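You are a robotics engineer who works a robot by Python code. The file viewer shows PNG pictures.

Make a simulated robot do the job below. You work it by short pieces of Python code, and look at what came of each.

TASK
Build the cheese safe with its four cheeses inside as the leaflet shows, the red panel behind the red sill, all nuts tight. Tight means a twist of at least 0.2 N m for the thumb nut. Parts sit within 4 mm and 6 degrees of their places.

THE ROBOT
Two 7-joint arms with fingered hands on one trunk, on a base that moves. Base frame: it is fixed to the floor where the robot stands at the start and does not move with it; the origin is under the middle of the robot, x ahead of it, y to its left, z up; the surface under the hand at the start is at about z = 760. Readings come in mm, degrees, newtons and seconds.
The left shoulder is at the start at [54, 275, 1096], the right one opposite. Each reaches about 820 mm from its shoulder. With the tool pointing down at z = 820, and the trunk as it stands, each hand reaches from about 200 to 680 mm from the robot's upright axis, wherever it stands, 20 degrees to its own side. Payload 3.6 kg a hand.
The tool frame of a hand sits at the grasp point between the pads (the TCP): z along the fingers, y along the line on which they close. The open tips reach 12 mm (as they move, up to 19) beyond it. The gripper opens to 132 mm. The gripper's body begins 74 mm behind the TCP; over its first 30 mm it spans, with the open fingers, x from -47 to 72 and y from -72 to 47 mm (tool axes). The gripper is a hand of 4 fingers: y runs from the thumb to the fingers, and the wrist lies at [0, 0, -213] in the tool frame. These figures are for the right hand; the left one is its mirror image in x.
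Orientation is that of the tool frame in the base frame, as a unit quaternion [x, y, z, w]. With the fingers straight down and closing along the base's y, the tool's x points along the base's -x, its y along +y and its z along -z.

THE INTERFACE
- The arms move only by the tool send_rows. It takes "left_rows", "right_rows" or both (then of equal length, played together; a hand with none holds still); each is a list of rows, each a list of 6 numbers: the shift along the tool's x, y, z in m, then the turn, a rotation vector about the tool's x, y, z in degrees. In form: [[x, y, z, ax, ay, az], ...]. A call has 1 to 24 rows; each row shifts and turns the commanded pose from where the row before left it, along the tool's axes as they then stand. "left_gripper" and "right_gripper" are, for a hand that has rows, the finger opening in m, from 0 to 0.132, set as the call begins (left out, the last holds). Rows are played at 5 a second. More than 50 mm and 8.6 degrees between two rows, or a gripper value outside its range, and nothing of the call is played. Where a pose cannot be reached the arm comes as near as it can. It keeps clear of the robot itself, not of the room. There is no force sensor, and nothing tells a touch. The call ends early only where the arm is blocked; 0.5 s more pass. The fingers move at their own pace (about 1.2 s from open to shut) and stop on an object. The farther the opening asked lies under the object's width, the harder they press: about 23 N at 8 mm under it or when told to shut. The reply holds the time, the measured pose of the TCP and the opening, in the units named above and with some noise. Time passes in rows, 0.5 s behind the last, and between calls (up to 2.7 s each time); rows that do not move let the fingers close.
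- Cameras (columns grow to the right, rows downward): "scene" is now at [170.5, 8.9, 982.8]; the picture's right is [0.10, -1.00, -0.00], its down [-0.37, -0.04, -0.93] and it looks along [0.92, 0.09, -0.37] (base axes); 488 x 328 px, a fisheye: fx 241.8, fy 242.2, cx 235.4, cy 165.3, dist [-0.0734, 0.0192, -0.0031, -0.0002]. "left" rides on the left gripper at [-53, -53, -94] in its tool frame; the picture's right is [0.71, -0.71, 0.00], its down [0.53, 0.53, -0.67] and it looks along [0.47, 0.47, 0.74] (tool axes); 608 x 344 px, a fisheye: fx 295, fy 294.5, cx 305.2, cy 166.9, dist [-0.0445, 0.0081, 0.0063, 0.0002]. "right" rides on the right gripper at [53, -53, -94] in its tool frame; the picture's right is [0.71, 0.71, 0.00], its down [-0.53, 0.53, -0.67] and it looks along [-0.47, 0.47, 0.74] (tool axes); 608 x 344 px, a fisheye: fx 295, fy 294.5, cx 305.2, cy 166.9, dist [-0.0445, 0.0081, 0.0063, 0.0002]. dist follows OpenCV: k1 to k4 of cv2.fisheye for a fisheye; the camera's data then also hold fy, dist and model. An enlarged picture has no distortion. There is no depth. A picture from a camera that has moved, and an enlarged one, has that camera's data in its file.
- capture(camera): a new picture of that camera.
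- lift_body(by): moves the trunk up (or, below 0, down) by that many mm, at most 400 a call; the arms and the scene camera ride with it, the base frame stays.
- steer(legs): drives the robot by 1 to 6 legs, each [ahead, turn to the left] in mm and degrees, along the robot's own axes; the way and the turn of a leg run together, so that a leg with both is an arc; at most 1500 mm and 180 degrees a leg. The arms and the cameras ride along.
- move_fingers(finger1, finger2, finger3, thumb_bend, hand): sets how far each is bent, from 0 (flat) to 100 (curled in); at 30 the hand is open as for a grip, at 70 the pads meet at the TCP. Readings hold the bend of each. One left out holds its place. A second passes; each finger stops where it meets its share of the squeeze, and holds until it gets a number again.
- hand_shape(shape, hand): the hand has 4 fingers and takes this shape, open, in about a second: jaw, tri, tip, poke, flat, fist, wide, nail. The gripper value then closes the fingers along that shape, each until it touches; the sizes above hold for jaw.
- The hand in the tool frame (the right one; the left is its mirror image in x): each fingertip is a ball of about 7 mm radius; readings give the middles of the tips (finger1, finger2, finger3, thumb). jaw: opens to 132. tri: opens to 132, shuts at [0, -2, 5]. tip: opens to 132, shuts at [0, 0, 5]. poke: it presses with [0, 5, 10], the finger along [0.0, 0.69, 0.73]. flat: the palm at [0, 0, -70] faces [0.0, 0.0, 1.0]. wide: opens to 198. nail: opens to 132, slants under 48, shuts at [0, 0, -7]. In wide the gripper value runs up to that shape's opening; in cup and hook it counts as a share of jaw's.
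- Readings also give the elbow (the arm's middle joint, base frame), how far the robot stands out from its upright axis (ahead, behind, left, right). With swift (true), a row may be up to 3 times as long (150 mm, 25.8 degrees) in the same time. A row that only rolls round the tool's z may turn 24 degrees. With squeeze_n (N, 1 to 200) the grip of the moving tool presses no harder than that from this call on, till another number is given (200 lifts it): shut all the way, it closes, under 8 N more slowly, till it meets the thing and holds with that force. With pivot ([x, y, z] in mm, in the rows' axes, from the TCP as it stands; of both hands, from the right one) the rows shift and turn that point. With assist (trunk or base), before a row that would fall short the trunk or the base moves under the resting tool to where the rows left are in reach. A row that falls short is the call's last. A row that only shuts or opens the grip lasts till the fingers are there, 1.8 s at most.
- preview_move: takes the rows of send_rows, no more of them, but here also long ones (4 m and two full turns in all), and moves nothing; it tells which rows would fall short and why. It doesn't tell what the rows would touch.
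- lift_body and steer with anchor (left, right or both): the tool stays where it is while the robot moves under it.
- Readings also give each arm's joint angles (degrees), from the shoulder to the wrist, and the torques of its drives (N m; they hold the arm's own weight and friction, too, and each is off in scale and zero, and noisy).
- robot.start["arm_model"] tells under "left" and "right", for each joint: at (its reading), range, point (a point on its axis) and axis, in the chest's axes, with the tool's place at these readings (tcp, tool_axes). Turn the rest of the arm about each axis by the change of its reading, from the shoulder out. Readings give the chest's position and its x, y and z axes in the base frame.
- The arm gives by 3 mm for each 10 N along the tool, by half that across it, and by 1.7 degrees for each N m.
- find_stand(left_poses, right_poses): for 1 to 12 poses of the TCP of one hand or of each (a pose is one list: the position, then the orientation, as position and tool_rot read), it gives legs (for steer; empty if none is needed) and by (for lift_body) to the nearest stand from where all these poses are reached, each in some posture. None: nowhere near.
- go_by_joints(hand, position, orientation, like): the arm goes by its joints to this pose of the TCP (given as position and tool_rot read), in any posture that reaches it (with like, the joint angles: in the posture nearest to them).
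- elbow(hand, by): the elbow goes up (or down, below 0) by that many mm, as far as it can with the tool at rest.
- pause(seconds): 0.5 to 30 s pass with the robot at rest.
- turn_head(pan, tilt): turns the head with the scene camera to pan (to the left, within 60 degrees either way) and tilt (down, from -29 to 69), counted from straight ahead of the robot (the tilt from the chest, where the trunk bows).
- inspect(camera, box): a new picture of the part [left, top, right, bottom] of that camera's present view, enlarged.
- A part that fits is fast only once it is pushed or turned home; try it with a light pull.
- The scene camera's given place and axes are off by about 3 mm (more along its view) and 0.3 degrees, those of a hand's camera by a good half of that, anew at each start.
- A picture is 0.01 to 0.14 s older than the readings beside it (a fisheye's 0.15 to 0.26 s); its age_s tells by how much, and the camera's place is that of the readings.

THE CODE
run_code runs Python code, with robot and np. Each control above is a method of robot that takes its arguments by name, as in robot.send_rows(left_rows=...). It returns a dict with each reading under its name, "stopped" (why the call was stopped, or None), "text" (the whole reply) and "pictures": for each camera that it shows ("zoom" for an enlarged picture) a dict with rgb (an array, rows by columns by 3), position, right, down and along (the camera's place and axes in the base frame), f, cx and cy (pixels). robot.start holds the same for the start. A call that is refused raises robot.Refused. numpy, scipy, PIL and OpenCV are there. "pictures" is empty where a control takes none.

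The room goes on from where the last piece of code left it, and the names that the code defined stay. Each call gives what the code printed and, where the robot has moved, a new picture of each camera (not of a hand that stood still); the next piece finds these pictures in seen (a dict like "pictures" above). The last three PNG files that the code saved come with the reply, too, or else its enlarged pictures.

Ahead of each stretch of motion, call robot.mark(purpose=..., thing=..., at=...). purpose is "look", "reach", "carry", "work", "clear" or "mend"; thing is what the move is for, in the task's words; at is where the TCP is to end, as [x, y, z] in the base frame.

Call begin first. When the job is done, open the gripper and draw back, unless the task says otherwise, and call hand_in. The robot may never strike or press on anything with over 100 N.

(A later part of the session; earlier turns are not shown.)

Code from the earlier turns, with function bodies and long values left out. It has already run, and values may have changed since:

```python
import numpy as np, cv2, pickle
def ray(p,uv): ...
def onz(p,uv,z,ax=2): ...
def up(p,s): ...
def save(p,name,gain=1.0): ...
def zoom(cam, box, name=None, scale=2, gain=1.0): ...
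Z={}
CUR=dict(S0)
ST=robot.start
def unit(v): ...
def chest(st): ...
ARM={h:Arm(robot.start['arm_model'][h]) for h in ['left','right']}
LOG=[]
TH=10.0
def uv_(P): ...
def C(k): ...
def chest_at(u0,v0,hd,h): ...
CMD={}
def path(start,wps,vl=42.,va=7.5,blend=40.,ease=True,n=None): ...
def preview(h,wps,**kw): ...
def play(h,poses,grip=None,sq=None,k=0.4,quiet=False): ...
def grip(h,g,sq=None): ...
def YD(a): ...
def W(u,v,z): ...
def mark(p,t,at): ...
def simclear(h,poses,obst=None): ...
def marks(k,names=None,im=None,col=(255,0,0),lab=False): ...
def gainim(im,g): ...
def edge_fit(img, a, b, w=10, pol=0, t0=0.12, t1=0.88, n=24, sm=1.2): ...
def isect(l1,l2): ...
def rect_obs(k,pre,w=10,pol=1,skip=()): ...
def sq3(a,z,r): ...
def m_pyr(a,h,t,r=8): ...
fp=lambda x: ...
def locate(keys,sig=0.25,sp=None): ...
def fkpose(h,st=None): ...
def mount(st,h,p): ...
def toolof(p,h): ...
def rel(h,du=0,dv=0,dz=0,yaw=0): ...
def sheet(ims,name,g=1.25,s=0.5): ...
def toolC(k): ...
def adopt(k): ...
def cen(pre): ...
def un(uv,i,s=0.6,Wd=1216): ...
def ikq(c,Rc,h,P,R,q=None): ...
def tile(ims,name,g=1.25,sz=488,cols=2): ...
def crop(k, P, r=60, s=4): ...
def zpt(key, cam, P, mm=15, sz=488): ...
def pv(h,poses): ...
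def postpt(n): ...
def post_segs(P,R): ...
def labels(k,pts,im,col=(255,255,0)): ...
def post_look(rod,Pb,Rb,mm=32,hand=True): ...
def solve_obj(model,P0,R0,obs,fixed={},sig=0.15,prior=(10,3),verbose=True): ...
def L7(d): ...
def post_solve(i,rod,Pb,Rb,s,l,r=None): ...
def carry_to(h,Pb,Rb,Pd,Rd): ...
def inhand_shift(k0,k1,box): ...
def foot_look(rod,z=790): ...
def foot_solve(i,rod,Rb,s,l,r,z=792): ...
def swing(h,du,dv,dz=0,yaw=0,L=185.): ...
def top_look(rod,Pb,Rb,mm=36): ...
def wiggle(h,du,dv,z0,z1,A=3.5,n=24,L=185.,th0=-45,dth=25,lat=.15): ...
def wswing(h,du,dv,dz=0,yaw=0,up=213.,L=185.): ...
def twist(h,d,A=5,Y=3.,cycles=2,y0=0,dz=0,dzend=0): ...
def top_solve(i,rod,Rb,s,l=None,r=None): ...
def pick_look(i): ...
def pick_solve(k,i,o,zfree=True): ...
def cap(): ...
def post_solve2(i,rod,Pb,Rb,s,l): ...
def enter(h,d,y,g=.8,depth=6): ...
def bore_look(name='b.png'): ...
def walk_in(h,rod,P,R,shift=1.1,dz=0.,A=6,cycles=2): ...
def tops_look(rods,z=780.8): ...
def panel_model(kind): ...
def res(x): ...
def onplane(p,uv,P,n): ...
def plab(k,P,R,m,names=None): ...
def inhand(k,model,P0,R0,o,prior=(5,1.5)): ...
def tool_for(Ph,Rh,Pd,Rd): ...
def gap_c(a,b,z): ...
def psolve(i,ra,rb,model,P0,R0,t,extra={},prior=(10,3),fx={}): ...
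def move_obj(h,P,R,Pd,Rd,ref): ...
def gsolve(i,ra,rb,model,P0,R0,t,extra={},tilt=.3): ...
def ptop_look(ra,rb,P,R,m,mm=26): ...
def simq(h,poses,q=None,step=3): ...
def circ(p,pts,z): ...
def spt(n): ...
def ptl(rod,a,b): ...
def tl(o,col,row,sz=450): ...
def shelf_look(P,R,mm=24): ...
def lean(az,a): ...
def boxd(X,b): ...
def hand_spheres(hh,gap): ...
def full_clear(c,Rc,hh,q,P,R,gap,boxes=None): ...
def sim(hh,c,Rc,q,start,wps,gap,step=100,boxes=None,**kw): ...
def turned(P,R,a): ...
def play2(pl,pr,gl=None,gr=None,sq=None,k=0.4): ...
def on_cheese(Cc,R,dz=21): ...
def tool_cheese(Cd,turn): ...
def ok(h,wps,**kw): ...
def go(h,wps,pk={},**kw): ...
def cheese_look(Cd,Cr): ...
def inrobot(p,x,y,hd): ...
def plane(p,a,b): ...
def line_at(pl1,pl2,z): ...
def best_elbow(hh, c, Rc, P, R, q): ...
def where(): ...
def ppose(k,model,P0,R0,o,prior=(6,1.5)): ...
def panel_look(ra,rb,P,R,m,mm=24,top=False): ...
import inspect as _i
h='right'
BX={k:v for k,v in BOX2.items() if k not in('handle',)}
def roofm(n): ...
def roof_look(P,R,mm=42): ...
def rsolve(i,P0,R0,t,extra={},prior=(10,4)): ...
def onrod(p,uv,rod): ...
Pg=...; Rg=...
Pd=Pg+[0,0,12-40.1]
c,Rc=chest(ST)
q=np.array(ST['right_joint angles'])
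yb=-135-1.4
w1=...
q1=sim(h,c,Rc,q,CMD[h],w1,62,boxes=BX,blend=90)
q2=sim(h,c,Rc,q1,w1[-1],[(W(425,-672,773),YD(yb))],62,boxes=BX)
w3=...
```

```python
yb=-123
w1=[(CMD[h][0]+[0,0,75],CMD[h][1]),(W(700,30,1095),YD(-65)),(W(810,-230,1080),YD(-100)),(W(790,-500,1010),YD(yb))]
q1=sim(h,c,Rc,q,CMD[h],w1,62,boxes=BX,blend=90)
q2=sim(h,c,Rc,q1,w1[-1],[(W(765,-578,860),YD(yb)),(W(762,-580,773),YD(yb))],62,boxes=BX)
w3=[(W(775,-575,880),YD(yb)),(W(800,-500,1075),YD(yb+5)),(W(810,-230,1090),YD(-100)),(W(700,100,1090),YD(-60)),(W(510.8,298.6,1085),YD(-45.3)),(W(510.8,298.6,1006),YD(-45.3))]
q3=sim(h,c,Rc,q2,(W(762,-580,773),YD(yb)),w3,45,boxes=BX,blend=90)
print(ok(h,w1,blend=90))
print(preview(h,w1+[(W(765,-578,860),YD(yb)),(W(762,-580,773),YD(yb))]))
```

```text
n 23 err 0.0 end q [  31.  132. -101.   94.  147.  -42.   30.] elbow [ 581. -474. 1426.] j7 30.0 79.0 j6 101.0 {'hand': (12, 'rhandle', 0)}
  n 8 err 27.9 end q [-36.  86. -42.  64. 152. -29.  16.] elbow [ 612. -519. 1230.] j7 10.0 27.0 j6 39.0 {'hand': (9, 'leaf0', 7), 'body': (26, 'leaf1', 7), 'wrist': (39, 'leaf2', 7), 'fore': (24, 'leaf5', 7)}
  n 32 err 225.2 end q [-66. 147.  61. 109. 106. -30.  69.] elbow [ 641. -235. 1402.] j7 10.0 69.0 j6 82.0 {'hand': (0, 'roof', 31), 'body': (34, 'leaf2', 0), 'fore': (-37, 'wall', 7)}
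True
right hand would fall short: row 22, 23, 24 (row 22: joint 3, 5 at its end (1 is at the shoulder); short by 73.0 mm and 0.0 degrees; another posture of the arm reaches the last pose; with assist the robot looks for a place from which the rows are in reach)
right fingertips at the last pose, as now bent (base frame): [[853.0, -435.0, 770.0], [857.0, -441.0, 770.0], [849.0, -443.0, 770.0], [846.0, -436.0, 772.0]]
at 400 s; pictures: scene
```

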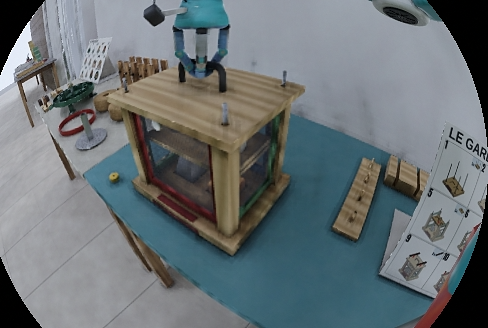

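```python
for yb in (-123,):
  for zz,uu in ((950,800),(920,800),(900,780)):
    w1=[(CMD[h][0]+[0,0,70],CMD[h][1]),(W(690,40,1085),YD(-60)),(W(uu,-110,zz+40),YD(-85)),(W(uu,-300,zz),YD(-108)),(W(uu-15,-490,zz-10),YD(yb))]
    q1=sim(h,c,Rc,q,CMD[h],w1,62,boxes=BX,blend=80)
    q2=sim(h,c,Rc,q1,w1[-1],[(W(765,-578,850),YD(yb)),(W(762,-580,773),YD(yb))],62,boxes=BX)
    print(preview(h,w1+[(W(765,-578,850),YD(yb)),(W(762,-580,773),YD(yb))])[:300] if False else '')
    preview(h,w1+[(W(765,-578,850),YD(yb)),(W(762,-580,773),YD(yb))])
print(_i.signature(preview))
```

```text
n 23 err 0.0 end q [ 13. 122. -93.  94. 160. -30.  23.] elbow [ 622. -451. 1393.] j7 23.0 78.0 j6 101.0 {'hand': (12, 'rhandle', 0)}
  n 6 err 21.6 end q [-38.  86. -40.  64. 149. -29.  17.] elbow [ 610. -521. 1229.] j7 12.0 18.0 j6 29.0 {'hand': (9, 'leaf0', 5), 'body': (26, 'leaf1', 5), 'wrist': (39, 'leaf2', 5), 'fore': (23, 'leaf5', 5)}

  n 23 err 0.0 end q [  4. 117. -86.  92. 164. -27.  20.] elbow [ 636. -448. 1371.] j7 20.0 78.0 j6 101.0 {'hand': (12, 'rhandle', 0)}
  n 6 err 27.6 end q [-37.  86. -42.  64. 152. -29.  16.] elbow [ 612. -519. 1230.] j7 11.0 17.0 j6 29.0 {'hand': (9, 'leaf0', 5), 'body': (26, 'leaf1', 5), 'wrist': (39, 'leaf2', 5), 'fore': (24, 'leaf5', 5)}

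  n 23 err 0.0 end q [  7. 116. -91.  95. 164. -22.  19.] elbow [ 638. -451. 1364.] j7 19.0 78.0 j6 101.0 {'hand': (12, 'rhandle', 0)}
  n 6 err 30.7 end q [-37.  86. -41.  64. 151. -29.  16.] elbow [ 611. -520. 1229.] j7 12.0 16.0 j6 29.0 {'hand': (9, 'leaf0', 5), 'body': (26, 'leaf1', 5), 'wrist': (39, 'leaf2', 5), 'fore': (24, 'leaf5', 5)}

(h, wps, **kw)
at 400 s; pictures: scene
```

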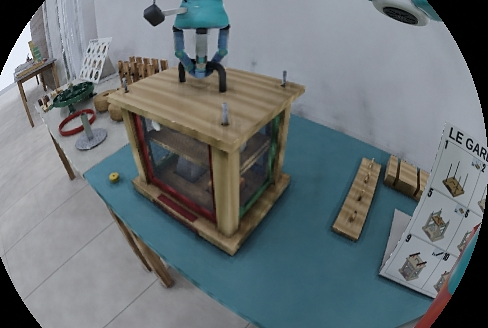

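```python
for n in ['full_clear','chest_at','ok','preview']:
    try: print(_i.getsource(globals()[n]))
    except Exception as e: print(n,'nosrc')
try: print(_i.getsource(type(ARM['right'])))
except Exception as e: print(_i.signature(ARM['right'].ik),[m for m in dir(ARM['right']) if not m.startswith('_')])
prev=None
for r in LOG:
    if 'robot x, y, heading' in r:
        x=r['robot x, y, heading']
        if prev is None or np.abs(np.array(x)-prev).max()>3: print(r.get('clock'),uv_([x[0],x[1],0])[:2].round(0),round(x[2]-TH,1),r.get('text','')[:100].replace('\n',' | '))
        prev=np.array(x)
```

```text
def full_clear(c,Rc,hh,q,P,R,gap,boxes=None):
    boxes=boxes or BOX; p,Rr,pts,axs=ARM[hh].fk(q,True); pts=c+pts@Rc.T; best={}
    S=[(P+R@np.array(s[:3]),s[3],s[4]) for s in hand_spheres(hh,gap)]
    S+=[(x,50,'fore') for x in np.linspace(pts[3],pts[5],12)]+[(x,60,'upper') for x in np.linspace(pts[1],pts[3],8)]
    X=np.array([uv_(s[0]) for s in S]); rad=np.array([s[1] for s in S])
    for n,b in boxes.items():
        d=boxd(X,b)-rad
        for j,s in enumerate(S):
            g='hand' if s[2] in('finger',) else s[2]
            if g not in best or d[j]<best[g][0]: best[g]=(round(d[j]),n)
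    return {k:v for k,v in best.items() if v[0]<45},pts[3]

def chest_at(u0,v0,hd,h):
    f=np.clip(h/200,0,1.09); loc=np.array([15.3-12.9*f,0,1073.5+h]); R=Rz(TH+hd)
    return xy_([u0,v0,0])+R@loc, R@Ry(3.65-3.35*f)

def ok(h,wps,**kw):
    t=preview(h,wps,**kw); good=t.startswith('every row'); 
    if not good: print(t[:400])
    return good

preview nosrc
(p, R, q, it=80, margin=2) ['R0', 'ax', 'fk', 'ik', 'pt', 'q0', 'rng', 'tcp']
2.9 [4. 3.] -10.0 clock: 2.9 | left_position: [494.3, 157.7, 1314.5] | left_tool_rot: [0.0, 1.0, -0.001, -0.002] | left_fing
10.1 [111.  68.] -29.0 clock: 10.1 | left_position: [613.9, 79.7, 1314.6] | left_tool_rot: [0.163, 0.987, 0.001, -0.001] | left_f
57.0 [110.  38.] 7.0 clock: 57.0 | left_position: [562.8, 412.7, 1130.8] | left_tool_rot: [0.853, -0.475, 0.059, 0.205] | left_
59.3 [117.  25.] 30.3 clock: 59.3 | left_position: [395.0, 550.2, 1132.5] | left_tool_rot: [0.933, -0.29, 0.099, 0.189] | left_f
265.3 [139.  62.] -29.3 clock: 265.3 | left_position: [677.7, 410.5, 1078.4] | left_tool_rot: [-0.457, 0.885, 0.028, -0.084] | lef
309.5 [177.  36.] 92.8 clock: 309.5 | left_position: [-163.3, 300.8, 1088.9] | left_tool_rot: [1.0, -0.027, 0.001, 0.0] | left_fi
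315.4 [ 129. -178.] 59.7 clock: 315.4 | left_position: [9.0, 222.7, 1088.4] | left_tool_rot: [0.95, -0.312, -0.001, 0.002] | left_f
at 400 s; pictures: none, as the robot has not moved
```

```python
rng_=np.random.default_rng(0)
def sols(hh,c,Rc,P,R,n=60,seedq=None):
    A=ARM[hh]; out=[]
    for _ in range(n):
        q0=rng_.uniform(A.rng[:,0],A.rng[:,1])*0.8 if seedq is None else np.clip(seedq+rng_.normal(0,25,7),A.rng[:,0]+3,A.rng[:,1]-3)
        q,e=A.ik(Rc.T@(P+[0,0,4]-c),Rc.T@R,q0,80,3)
        if e<1: out.append(q)
    return out
LB={k:v for k,v in BX.items() if k.startswith('leaf') or k=='wall'}
import time; t0=time.time()
for hd,u0,dz in [(60,129,0),(45,145,0),(35,150,0),(35,150,-40),(20,150,0),(20,150,-40)]:
    c_,Rc_=chest_at(u0,-178,hd,1252-1073.5+dz)
    S=sols('right',c_,Rc_,W(762,-580,773),YD(-123),40,np.array([20,50,-60,60,110,-50,20.]))
    rows=[]
    for q_ in S:
        if q_[5]>0: continue
        cl,el=full_clear(c_,Rc_,'right',q_,W(762,-580,773),YD(-123),62,LB)
        rows.append((min(cl.get('fore',(45,))[0],cl.get('upper',(45,))[0]),q_.round().astype(int).tolist(),uv_(el).round().astype(int).tolist()))
    rows.sort(key=lambda r:-r[0]); print(hd,u0,dz,len(S),round(time.time()-t0))
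    for r in rows[::max(1,len(rows)//5)]: print('   ',r)
```

```text
60 129 0 39 0
    (26, [-33, 88, -49, 64, 161, -28, 10], [619, -508, 1231])
    (26, [-33, 88, -49, 64, 161, -28, 10], [619, -508, 1231])
    (25, [-34, 87, -47, 64, 159, -28, 11], [617, -510, 1231])
    (21, [-41, 83, -32, 64, 143, -31, 20], [602, -526, 1225])
    (6, [-48, 72, -6, 63, 113, -41, 33], [565, -555, 1200])
    (-23, [-45, 55, 22, 63, 81, -60, 36], [515, -566, 1139])
45 145 0 40 1
    (29, [34, 90, -113, 69, 159, -25, 17], [626, -530, 1241])
    (21, [8, 90, -75, 69, 131, -30, 35], [600, -564, 1229])
    (19, [4, 90, -68, 69, 127, -32, 37], [595, -569, 1226])
    (13, [-8, 87, -49, 69, 116, -37, 42], [579, -584, 1214])
    (2, [-18, 82, -30, 68, 103, -43, 46], [558, -598, 1194])
35 150 0 40 1
    (19, [46, 82, -112, 66, 135, -31, 36], [596, -567, 1226])
    (9, [27, 83, -80, 66, 114, -39, 45], [571, -595, 1206])
    (3, [20, 82, -68, 66, 107, -43, 48], [560, -604, 1196])
    (-2, [14, 81, -57, 66, 102, -46, 49], [551, -610, 1186])
    (-8, [8, 78, -46, 65, 95, -50, 50], [540, -616, 1172])
35 150 -40 38 2
    (20, [58, 88, -123, 73, 136, -30, 36], [597, -569, 1228])
    (5, [26, 90, -75, 74, 112, -41, 49], [564, -608, 1199])
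    (0, [17, 89, -62, 74, 106, -45, 51], [554, -616, 1188])
    (-4, [12, 87, -54, 73, 102, -47, 51], [548, -621, 1180])
    (-7, [8, 86, -48, 73, 100, -50, 52], [542, -625, 1173])
    (-19, [-1, 80, -29, 73, 89, -57, 53], [524, -634, 1145])
20 150 0 40 2
    (6, [67, 56, -138, 48, 157, -38, 26], [567, -545, 1201])
    (-10, [50, 62, -92, 48, 112, -49, 42], [536, -589, 1170])
    (-19, [43, 62, -73, 48, 97, -56, 44], [521, -598, 1150])
    (-26, [37, 59, -58, 48, 86, -61, 44], [510, -600, 1132])
    (-32, [33, 57, -45, 48, 76, -66, 43], [502, -599, 1115])
20 150 -40 39 3
    (10, [77, 61, -144, 58, 157, -36, 28], [573, -551, 1207])
    (-13, [53, 70, -89, 59, 107, -52, 48], [531, -612, 1161])
    (-20, [46, 69, -75, 59, 98, -57, 49], [520, -619, 1144])
    (-23, [43, 68, -70, 59, 94, -59, 49], [516, -622, 1137])
    (-32, [36, 66, -53, 58, 84, -65, 49], [504, -624, 1113])
    (-45, [28, 59, -31, 58, 68, -75, 47], [488, -618, 1076])
at 400 s; pictures: none, as the robot has not moved
```

```python
BX['rack']=([755,-385,760],[850,-195,835]); BX['pegs']=([590,-175,760],[905,-90,812])
def trace(hh,c,Rc,q,start,wps,gap,boxes,every=2,**kw):
    ps=path(start,wps,**kw)
    for j,(P_,R_) in enumerate(ps):
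        q,e=ARM[hh].ik(Rc.T@(P_+[0,0,4]-c),Rc.T@R_,q,40,0)
        cl,el=full_clear(c,Rc,hh,q,P_,R_,gap,boxes)
        if j%every==0 or j==len(ps)-1: print(j,uv_(P_).round().astype(int),'e%.0f'%e,q.round().astype(int),uv_(el).round().astype(int),cl)
    return q
yb=-123
w1=[(CMD[h][0]+[0,0,70],CMD[h][1]),(W(690,60,1085),YD(-60)),(W(790,-40,900),YD(-85)),(W(810,-250,880),YD(-108)),(W(790,-430,870),YD(yb)),(W(765,-575,840),YD(yb)),(W(762,-580,773),YD(yb))]
trace(h,c,Rc,q,CMD[h],w1,62,BX,blend=60)
print(preview(h,w1,blend=60)[:400])
```

```text
0 [ 509  189 1042] e0 [ 72  38 -58  89  77 -95  77] [ 629  -88 1218] {'hand': (12, 'rhandle')}
2 [ 534  171 1086] e0 [  74   43  -54   91   81 -100   77] [ 645 -104 1240] {'hand': (33, 'rhandle')}
4 [ 602  122 1087] e0 [  70   54  -52   94   84 -101   74] [ 676 -159 1243] {}
6 [ 667   76 1082] e0 [  65   63  -49   93   86 -100   70] [ 694 -210 1247] {}
8 [ 713   37 1041] e0 [ 57  69 -49  92  85 -95  69] [ 701 -252 1237] {}
10 [748   2 977] e0 [ 49  72 -50  90  83 -86  71] [ 700 -283 1217] {}
12 [780 -38 918] e0 [ 41  73 -50  85  81 -78  72] [ 697 -307 1200] {}
14 [ 796 -105  894] e0 [ 31  80 -49  88  84 -70  76] [ 692 -356 1211] {}
16 [ 804 -185  886] e0 [ 19  90 -47  92  90 -60  78] [ 681 -405 1245] {'hand': (39, 'rack')}
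18 [ 807 -265  879] e0 [  6  99 -48  94  99 -48  77] [ 667 -435 1285] {'hand': (32, 'rack')}
20 [ 799 -346  875] e0 [ -5 107 -51  95 113 -35  69] [ 655 -445 1322] {'hand': (27, 'rack')}
22 [ 790 -426  868] e0 [-14 111 -58  93 138 -25  49] [ 649 -447 1337] {'hand': (22, 'rack')}
24 [ 777 -505  855] e0 [-45 107 -38  85 164 -23  20] [ 643 -465 1325] {'hand': (40, 'leaf1')}
26 [ 765 -572  823] e0 [-51  95 -31  73 158 -28  15] [ 618 -512 1282] {'hand': (22, 'leaf1'), 'body': (40, 'leaf2')}
28 [ 762 -580  773] e0 [-38  86 -39  64 148 -29  18] [ 609 -522 1229] {'hand': (9, 'leaf0'), 'body': (26, 'leaf1'), 'wrist': (39, 'leaf2'), 'fore': (23, 'leaf5')}
every row is in reach
right fingertips at the last pose, as now bent (base frame): [[853.0, -435.0, 770.0], [857.0, -441.0, 770.0], [849.0, -443.0, 770.0], [846.0, -436.0, 772.0]]
at 400 s; pictures: scene
```

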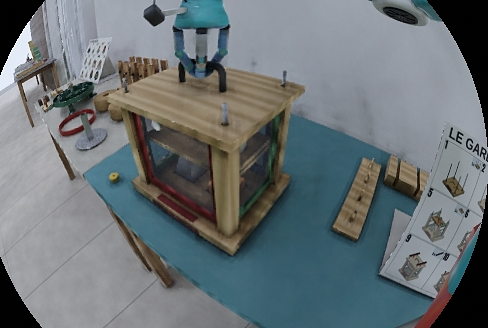

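```python
Z['s370']=zoom('scene',[330,100,488,300],None,1.5); Z['r370']=zoom('right',[0,50,200,250],None,1.5)
print(Z['s370']['rgb'].shape,Z['r370']['rgb'].shape)
tile([Z['s370']['rgb'],Z['r370']['rgb']],'a.png',1.4,912,2)
```

```text
(732, 732, 3) (912, 912, 3)
at 400 s; pictures: a.png
```

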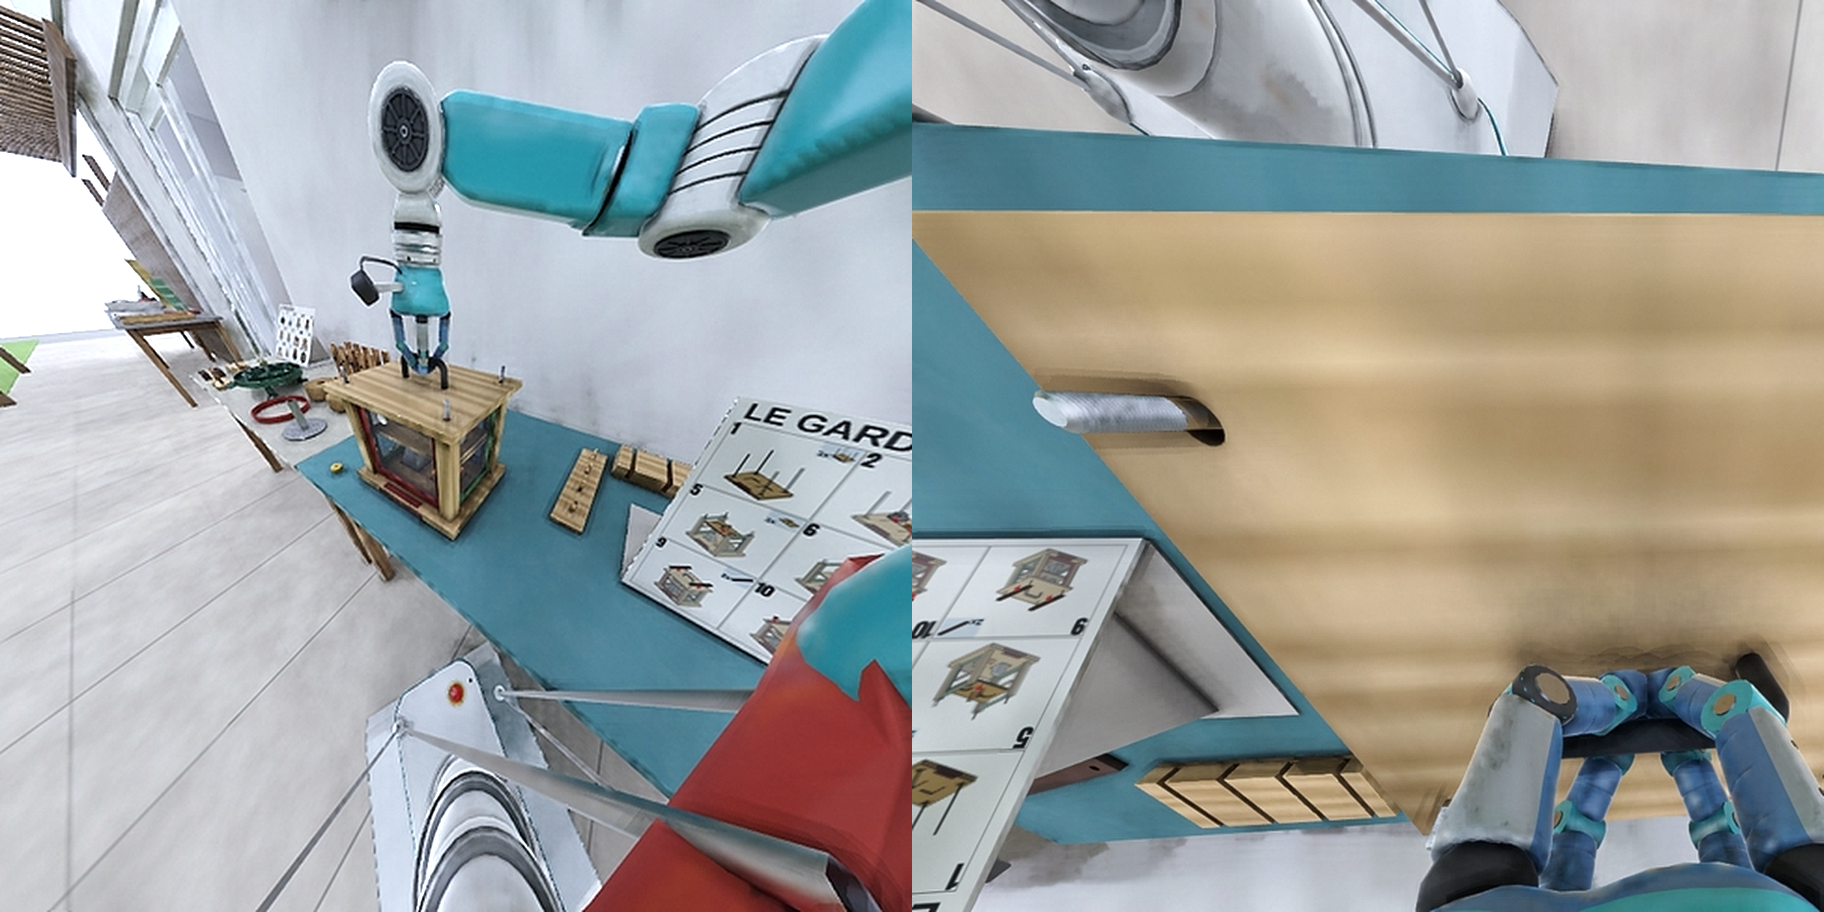

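```python
ps=C('s370'); pr=C('r370'); a=732/912
for n,uv in [('leaf bl',(234,540)),('plate back',(386,716)),('stand foot',(308,711)),('stand front foot',(200,611)),('bar end a',(198,752)),('bar end b',(218,767)),('rack bottom',(238,768)),('rack bottom2',(440,752))]:
    print(n,uv_(onz(pr,uv,762 if 'bar' not in n else 770)).round())
print('hole',uv_(onz(pr,(180,769),772)).round())
for n,uv in [('leaf bl',(621,580)),('plate back',(631,503)),('rack bottom',(611,472))]: print(n,uv_(onz(ps,(uv[0]*a,uv[1]*a),762)).round())
d=ray(ps,(735*a,398*a)); o=ps['position']
for v in (-200,-216,-230): 
    t=(v-uv_(o)[1])/uv_(d)[1]; print('leaf top',uv_(o+t*d).round())
d=ray(pr,(224,785)); o=pr['position']
for u in (780,790,800,810): 
    t=(u-uv_(o)[0])/uv_(d)[0]; print('rack top',uv_(o+t*d).round())
print(uv_(onz(pr,(293,826),795)))
d=ray(pr,(110,770))
for v in (-290,-300,-310): 
    t=(v-uv_(o)[1])/uv_(d)[1]; print('stand edge',uv_(o+t*d).round())
```

```text
leaf bl [ 497. -209.  762.]
plate back [ 687. -217.  762.]
stand foot [ 672. -295.  762.]
stand front foot [ 553. -292.  762.]
bar end a [ 716. -452.  770.]
bar end b [ 743. -455.  770.]
rack bottom [ 754. -450.  762.]
rack bottom2 [ 752. -192.  762.]
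hole [ 740. -495.  772.]
leaf bl [ 499. -212.  762.]
plate back [ 689. -218.  762.]
rack bottom [ 774. -172.  762.]
leaf top [ 606. -200. 1031.]
leaf top [ 650. -216. 1019.]
leaf top [ 689. -230. 1007.]
rack top [ 780. -488.  766.]
rack top [ 790. -507.  756.]
rack top [ 800. -527.  746.]
rack top [ 810. -546.  736.]
[ 843.35 -429.34  795.  ]
stand edge [ 621. -290.  899.]
stand edge [ 625. -300.  895.]
stand edge [ 629. -310.  890.]
at 400 s; pictures: none, as the robot has not moved
```

```python
for k_ in [k for k in BX if k.startswith('leaf')]: del BX[k_]
for j in range(14):
    z0=760+j*19; z1=z0+19; BX[f'leaf{j}']=([498+(z0-760)*.575-2,-636,z0],[max(498+(z1-760)*.575+4,680-(z0-760)*.25 if z0<960 else 0),-210,z1])
BX['rack']=([750,-452,760],[850,-170,803])
mark('clear','roof',CMD[h][0]+[0,0,70])
play(h,[rel(h,dz=-1.5)],grip=62,k=0)
cap(); print(ST['right_fingertips'])
wa=[(CMD[h][0]+[0,0,72],CMD[h][1]),(W(690,60,1085),YD(-60)),(W(790,-40,905),YD(-85)),(W(807,-265,875),YD(-110))]
c,Rc=chest(ST); q=np.array(ST['right_joint angles'])
sim(h,c,Rc,q,CMD[h],wa,62,boxes=BX,blend=60)
```

```text
right t=401 uv [ 509.9  188.9 1019.7] d_uv [0.9 0.3 1.3] d_rot [-0.24  0.01 -0.12] gap 42.3 elbow [ 627.  -90. 1204.] q [ 70.  37. -59.  88.  75. -93.  77.] tq [12.61, 2.03, 3.25, 2.36, -0.24, -0.02, 0.03]
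[[27.0, 0.0, 4.8], [-0.1, 24.0, 5.2], [-24.2, 0.2, 5.3], [0.0, -29.1, 5.0]]
  n 19 err 0.0 end q [  7.  99. -48.  94.  98. -48.  78.] elbow [ 668. -434. 1281.] j7 68.0 79.0 j6 101.0 {'hand': (12, 'rhandle', 0)}
at 401 s; pictures: scene, right
```

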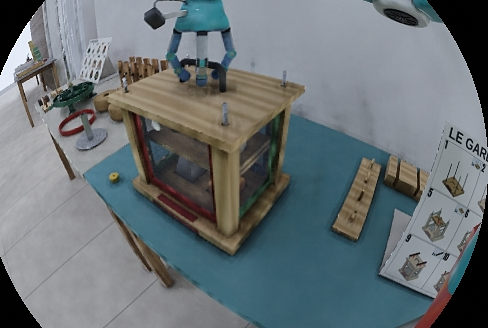

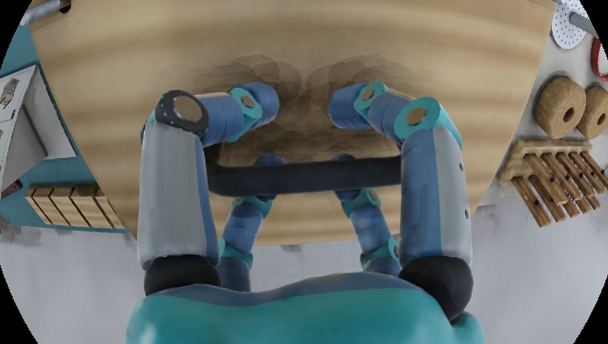

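```python
mark('reach','dark bar',W(762,-580,773))
go(h,wa,blend=60,vl=38)
cap()
```

```text
right t=406 uv [ 807.1 -265.8  873.8] d_uv [ 0.1 -0.8 -1.2] d_rot [-0.1  -0.06 -0.14] gap 62.7 elbow [ 665. -436. 1275.] q [  6.  99. -47.  94.  98. -48.  78.] tq [4.45, 9.75, 2.54, -0.81, -0.25, -0.15, 0.03]
at 406 s; pictures: scene, right
```

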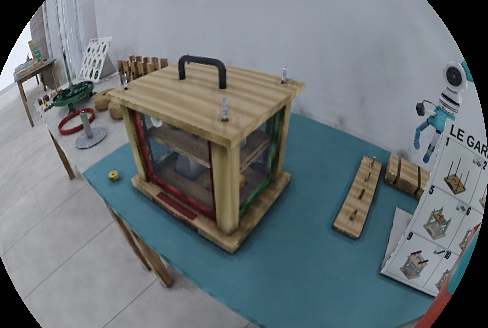

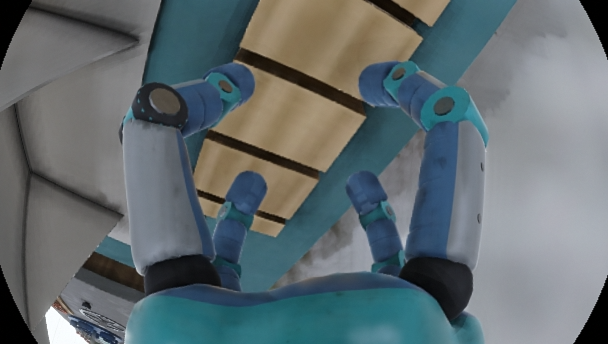

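```python
wb=[(W(795,-420,862),YD(-120)),(W(765,-572,832),YD(-123))]
c,Rc=chest(ST); q=np.array(ST['right_joint angles'])
trace(h,c,Rc,q,CMD[h],wb+[(W(762,-580,773),YD(-123))],62,BX,every=1,blend=50,vl=30)
go(h,wb,blend=50,vl=30)
cap()
```

```text
0 [ 806 -281  873] e0 [  3 101 -47  95 101 -46  77] [ 664 -439 1287] {}
1 [ 804 -310  871] e0 [ -1 104 -48  95 105 -41  74] [ 660 -443 1301] {}
2 [ 801 -338  869] e0 [ -5 106 -50  95 111 -36  70] [ 656 -445 1312] {}
3 [ 799 -367  866] e0 [ -8 108 -52  94 118 -32  64] [ 653 -447 1320] {}
4 [ 797 -395  864] e0 [-12 109 -54  93 126 -28  57] [ 651 -448 1325] {}
5 [ 793 -423  860] e0 [-14 110 -56  92 136 -26  48] [ 650 -449 1327] {}
6 [ 789 -451  856] e0 [-17 110 -59  90 146 -24  38] [ 649 -452 1326] {'hand': (40, 'rack')}
7 [ 783 -479  850] e0 [-20 109 -61  88 157 -23  26] [ 648 -456 1322] {'hand': (35, 'rack')}
8 [ 778 -506  845] e0 [-37 107 -46  85 164 -23  18] [ 644 -466 1315] {'hand': (36, 'rack')}
9 [ 772 -536  839] e0 [-51 103 -33  80 164 -25  15] [ 634 -485 1305] {}
10 [ 767 -561  827] e0 [-50  99 -33  76 163 -26  13] [ 626 -500 1290] {}
11 [ 764 -574  811] e0 [-47  94 -35  72 159 -28  13] [ 619 -511 1270] {}
12 [ 763 -578  786] e0 [-41  90 -39  68 154 -28  15] [ 615 -518 1244] {'hand': (37, 'leaf0'), 'fore': (30, 'leaf13')}
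13 [ 762 -580  773] e0 [-38  87 -41  66 152 -29  16] [ 612 -520 1230] {'hand': (34, 'leaf0'), 'fore': (23, 'leaf13')}
right t=409 uv [ 764.8 -572.4  833.9] d_uv [-0.2 -0.4  1.9] d_rot [ 0.11  0.05 -0.16] gap 62.7 elbow [ 622. -507. 1288.] q [-54.  97. -28.  74. 161. -28.  13.] tq [-1.06, 6.85, -0.02, -2.48, -0.21, 0.05, 0.03]
at 409 s; pictures: scene, right
```

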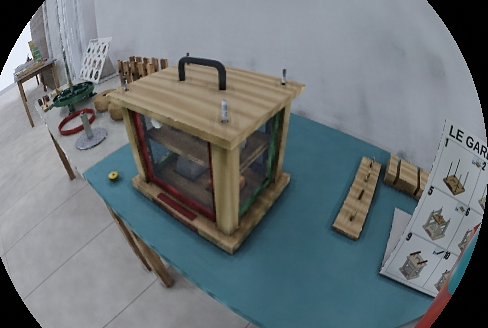

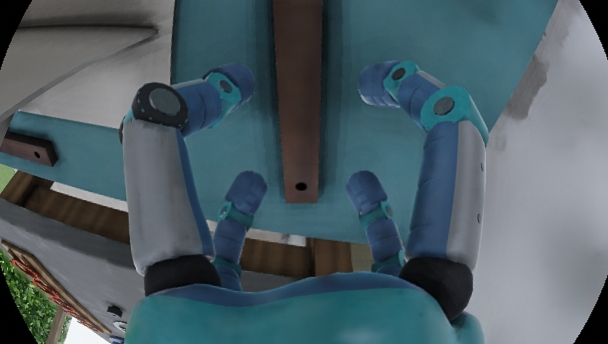

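```python
Z['r371']=zoom('right',[195,0,415,220],None,1.5); Z['r371b']=zoom('right',[270,150,334,214],None,1.5)
tile([Z['r371']['rgb'],Z['r371b']['rgb']],'a.png',1.9,912,2)
Z['r371f']=up(CUR['right'],3)
print(uv_(toolC('r371')[0]),uv_(CMD[h][0]))
```

```text
[ 766.19 -574.36  834.11] [ 764.93 -572.16  832.76]
at 409 s; pictures: a.png
```

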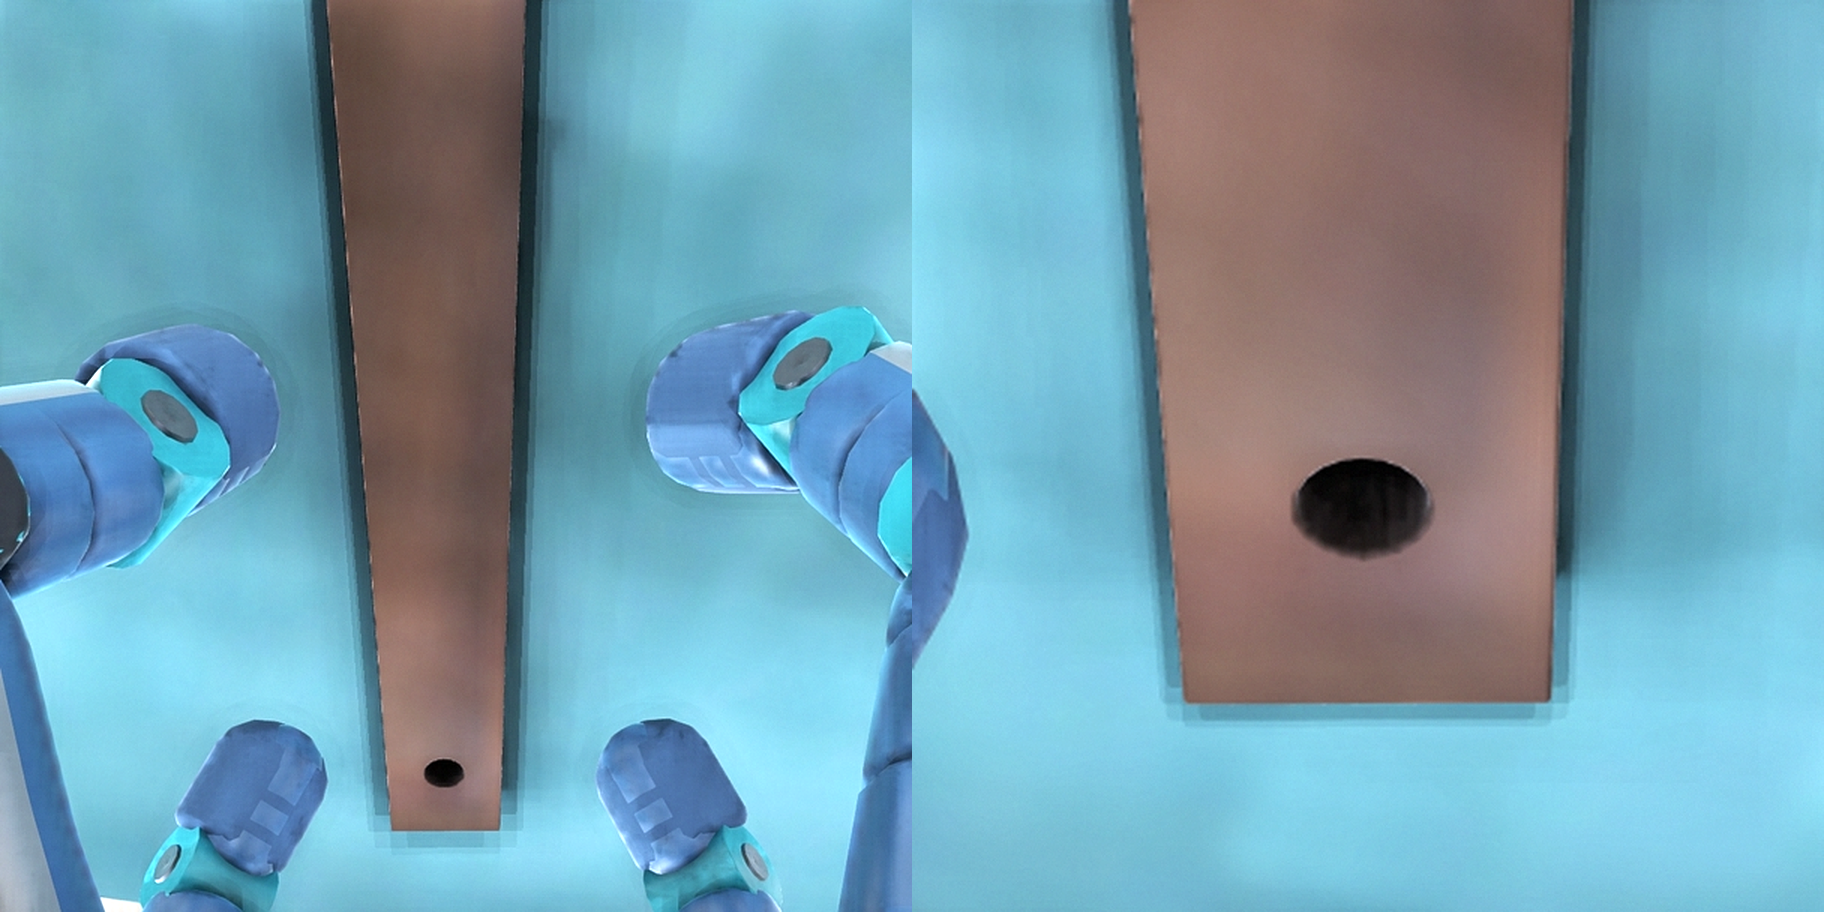

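```python
pr=C('r371'); pb=C('r371b'); pf=C('r371f')
for z in (770,772,775):
    L0,L1,R0_,R1=[uv_(onz(pr,uv,z)) for uv in [(327,0),(391,830),(526,0),(499.5,830)]]
    hole=uv_(onz(pb,(1363-912,508),z)); e=uv_(onz(pb,(1367-912,703),z)); d=unit((L1+R1)-(L0+R0_))
    print(z,'w',np.linalg.norm(np.cross(R0_-L0,d)).round(2),np.linalg.norm(np.cross(R1-L1,d)).round(2),'yaw',np.degrees(np.arctan2(d[1],d[0])).round(2),'hole',hole,'end',np.linalg.norm(e-hole).round(1),'dia',np.linalg.norm(onz(pb,(1291-912,506),z)-onz(pb,(1435-912,506),z)).round(2),'centre',(hole-80*d).round(1))
Z['r371c']=zoom('right',[5,120,75,190],None,1.5); save(Z['r371c'],'a.png',1.9)
```

```text
770 w 25.87 25.9 yaw -77.71 hole [ 779.69 -659.99  770.  ] end 19.6 dia 9.58 centre [ 762.7 -581.8  770. ]
772 w 25.54 25.57 yaw -77.71 hole [ 779.3  -657.97  772.  ] end 19.4 dia 9.46 centre [ 762.3 -579.8  772. ]
775 w 25.05 25.08 yaw -77.71 hole [ 778.72 -654.94  775.  ] end 19.0 dia 9.28 centre [ 761.7 -576.8  775. ]
at 409 s; pictures: a.png
```

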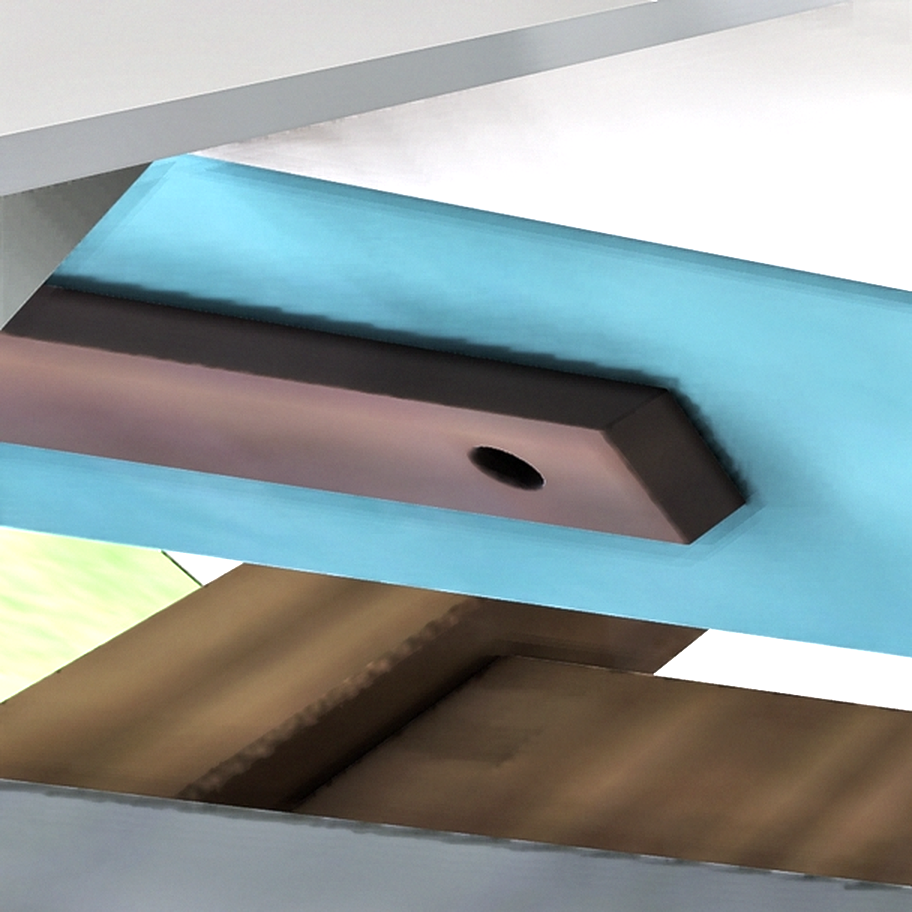

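```python
pc=C('r371c')
for zt in (770,772,774):
  for t,b in [((603,429),(666,389)),((690,545),(748,502))]:
    T_=onz(pc,t,zt); d=ray(pc,b); o=pc['position']; s=(T_[:2]-o[:2])@d[:2]/(d[:2]@d[:2]); print(zt,uv_(T_).round(1),'thick',(T_-(o+s*d)).round(2))
  print('hole',uv_(onz(pc,(507,468),zt)).round(1),'w',np.linalg.norm(onz(pc,(603,429),zt)-onz(pc,(690,545),zt)))
```

```text
770 [ 527.  -667.1  770. ] thick [ 0.04 -0.03 11.1 ]
770 [ 526.  -692.9  770. ] thick [-0.01  0.01 11.65]
hole [ 506.5 -679.6  770. ] w 25.81789560663802
772 [ 529.8 -665.   772. ] thick [ 0.04 -0.03 10.96]
772 [ 528.8 -690.5  772. ] thick [-0.01  0.01 11.5 ]
hole [ 509.5 -677.3  772. ] w 25.49161735429628
774 [ 532.6 -662.9  774. ] thick [ 0.04 -0.03 10.82]
774 [ 531.6 -688.   774. ] thick [-0.01  0.01 11.35]
hole [ 512.6 -675.   774. ] w 25.16533910195441
at 409 s; pictures: none, as the robot has not moved
```

```python
T1=rel(h,du=-3.4,dv=-7.2,dz=-35,yaw=0.3); T2=rel(h,du=-3.4,dv=-7.2,dz=-63,yaw=0.3)
go(h,[T1,T2],vl=15,blend=10,k=0)
cap()
Z['r372']=zoom('right',[175,20,435,280],None,1.5); save(Z['r372'],'a.png',1.7)
print(uv_(toolC('r372')[0]))
c,Rc=chest(ST); q=np.array(ST['right_joint angles']); print(full_clear(c,Rc,h,q,*CMD[h],62,BX))
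```

```text
right t=411 uv [ 763.7 -577.8  772.8] d_uv [2.1 1.6 3. ] d_rot [ 0.   -0.12  0.18] gap 62.9 elbow [ 604. -528. 1223.] q [-41.  84. -32.  65. 142. -31.  21.] tq [-1.94, 6.84, 0.39, -1.2, -0.25, -0.08, -0.02]
[ 762.34 -579.68  771.8 ]
({'hand': (33, 'leaf0'), 'fore': (17, 'leaf13')}, array([ 684.81, -416.42, 1222.2 ]))
at 411 s; pictures: scene, right, a.png
```

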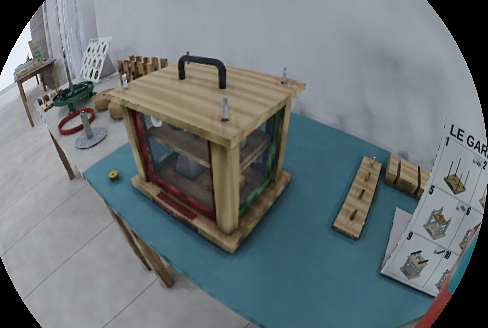

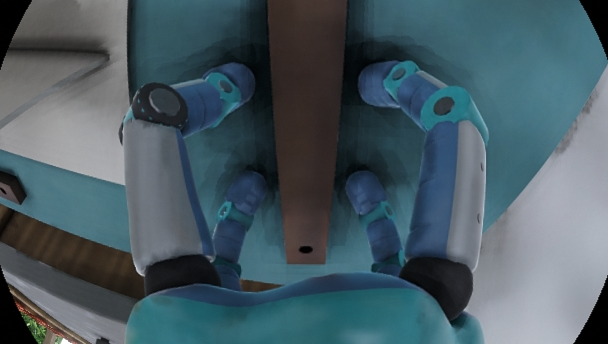

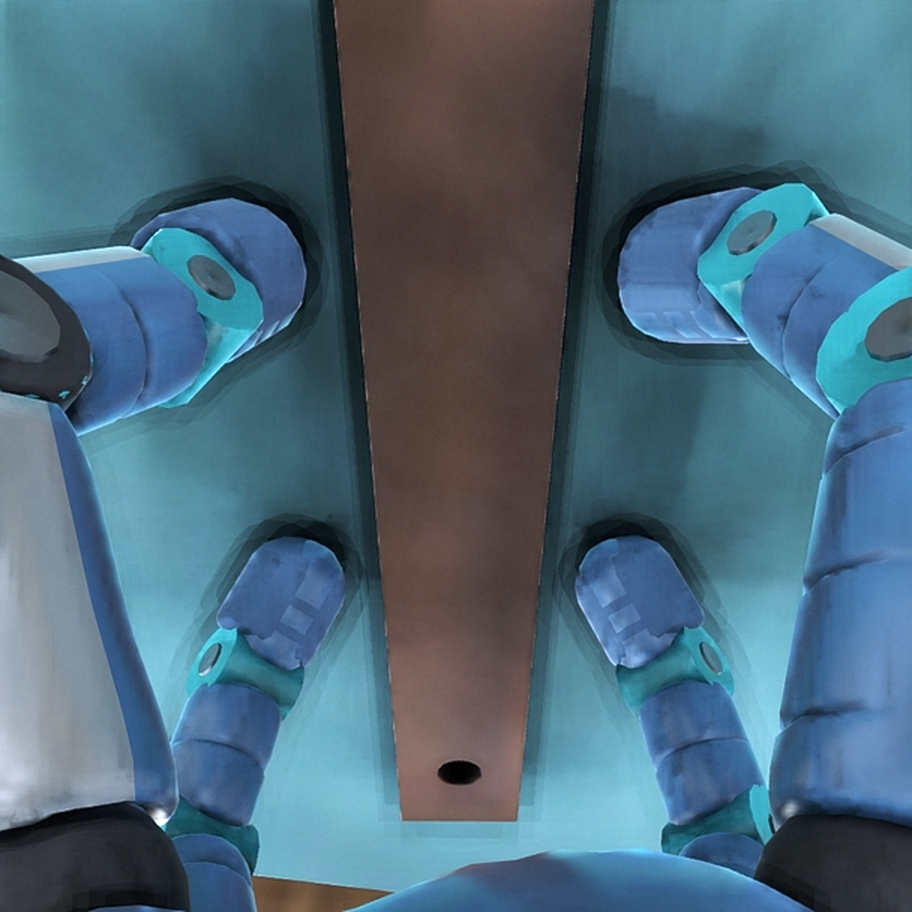

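```python
pr=C('r372')
for z in (766,768,770,772):
    L0,L1,R0_,R1=[uv_(onz(pr,uv,z)) for uv in [(333,0),(402,821),(594,0),(518,821)]]
    hole=uv_(onz(pr,(459.5,772),z)); d=unit((L1+R1)-(L0+R0_))
    print(z,'w',np.linalg.norm(np.cross(R0_-L0,d)).round(2),np.linalg.norm(np.cross(R1-L1,d)).round(2),'yaw',np.degrees(np.arctan2(d[1],d[0])).round(2),'centre',(hole-80*d).round(1))
```

```text
766 w 26.43 26.44 yaw -77.56 centre [ 762.3 -583.9  766. ]
768 w 25.9 25.91 yaw -77.56 centre [ 761.6 -580.8  768. ]
770 w 25.37 25.38 yaw -77.56 centre [ 760.9 -577.7  770. ]
772 w 24.84 24.85 yaw -77.56 centre [ 760.2 -574.6  772. ]
at 411 s; pictures: none, as the robot has not moved
```

```python
play(h,[rel(h,dz=-3.2,du=-0.3,dv=-0.8,yaw=0.2)],k=0)
grip(h,0,20)
cap()
Z['r373']=zoom('right',[175,20,435,280],None,1.5); save(Z['r373'],'a.png',1.7)
print(uv_(toolC('r373')[0]))
```

```text
right t=411 uv [ 763.7 -577.9  772.3] d_uv [2.4 2.3 5.7] d_rot [ 0.   -0.12  0.13] gap 63.3 elbow [ 604. -530. 1222.] q [-41.  84. -32.  64. 142. -30.  21.] tq [-2.23, 5.28, -0.13, -0.07, -0.27, 0.09, 0.0]
right t=413 uv [ 762.8 -578.5  774.6] d_uv [1.6 1.7 8. ] d_rot [-0.16 -0.32  0.13] gap 40.0 elbow [ 602. -527. 1220.] q [-41.  84. -32.  64. 142. -30.  21.] tq [-1.87, 4.64, -0.36, 0.9, -0.18, -0.34, 0.0]
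  tips [[32.1, 0.0, 5.5], [0.0, 28.0, 4.5], [-27.7, -0.1, 4.9], [-0.3, -23.9, 6.3]] bend [55.0, 57.0, 57.0, 60.0]
[ 763.64 -579.58  773.59]
at 413 s; pictures: scene, right, a.png
```

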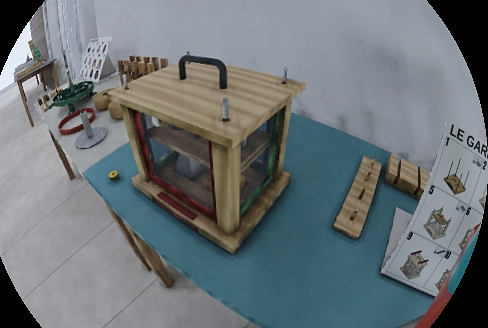

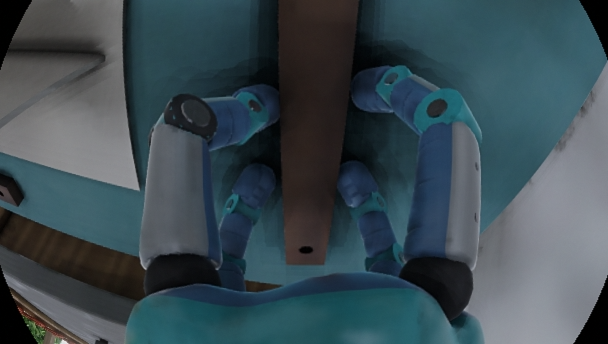

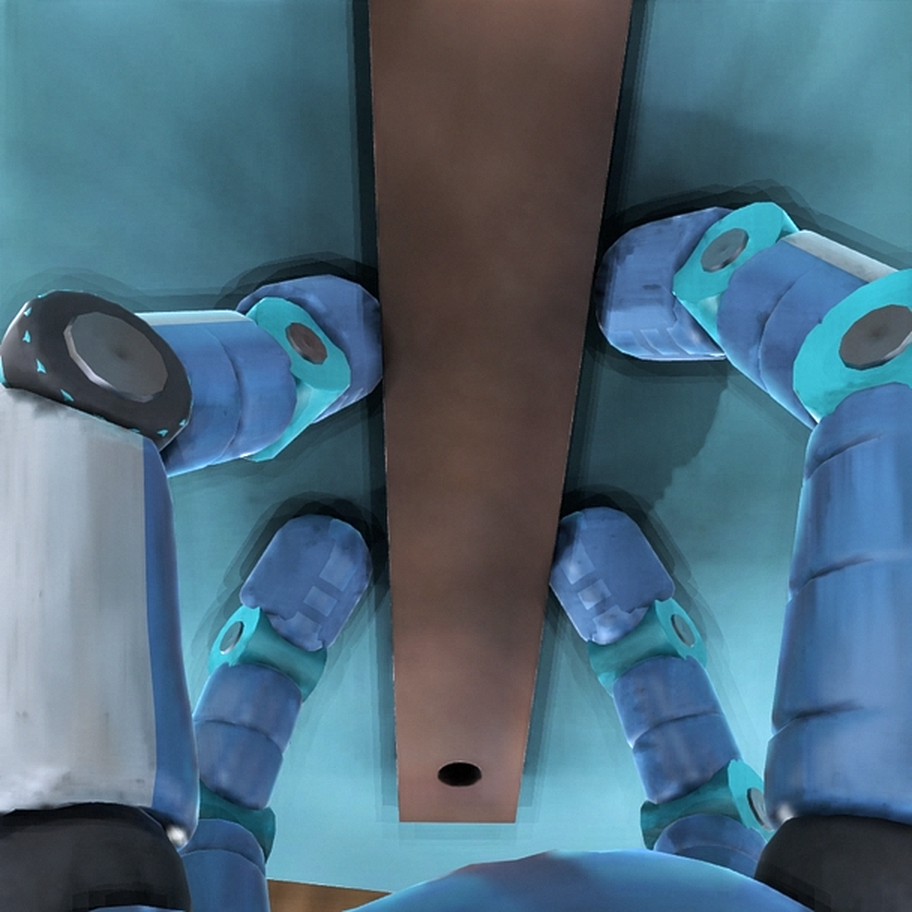

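```python
mark('carry','dark bar',W(510.8,298.6,1006))
play(h,[rel(h,dz=3),rel(h,dz=5.5),rel(h,dz=5.5),rel(h,dz=5.5)],grip=0,sq=20,k=0)
cap(); print(ST['right_fingertips'])
Z['r374']=zoom('right',[175,20,435,280],None,1.5); save(Z['r374'],'a.png',1.7)
```

```text
right t=414 uv [ 760.6 -577.3  772.4] d_uv [-0.6  2.8  0.3] d_rot [-0.09  0.09 -0.02] gap 36.9 elbow [ 604. -527. 1222.] q [-42.  84. -32.  65. 142. -30.  22.] tq [-1.69, 9.11, 0.59, -2.35, -0.19, -0.13, 0.01]
[[26.5, 0.5, 3.8], [-0.2, 24.4, 4.2], [-22.0, 0.6, 3.9], [-0.3, -21.2, 3.5]]
at 414 s; pictures: scene, a.png
```

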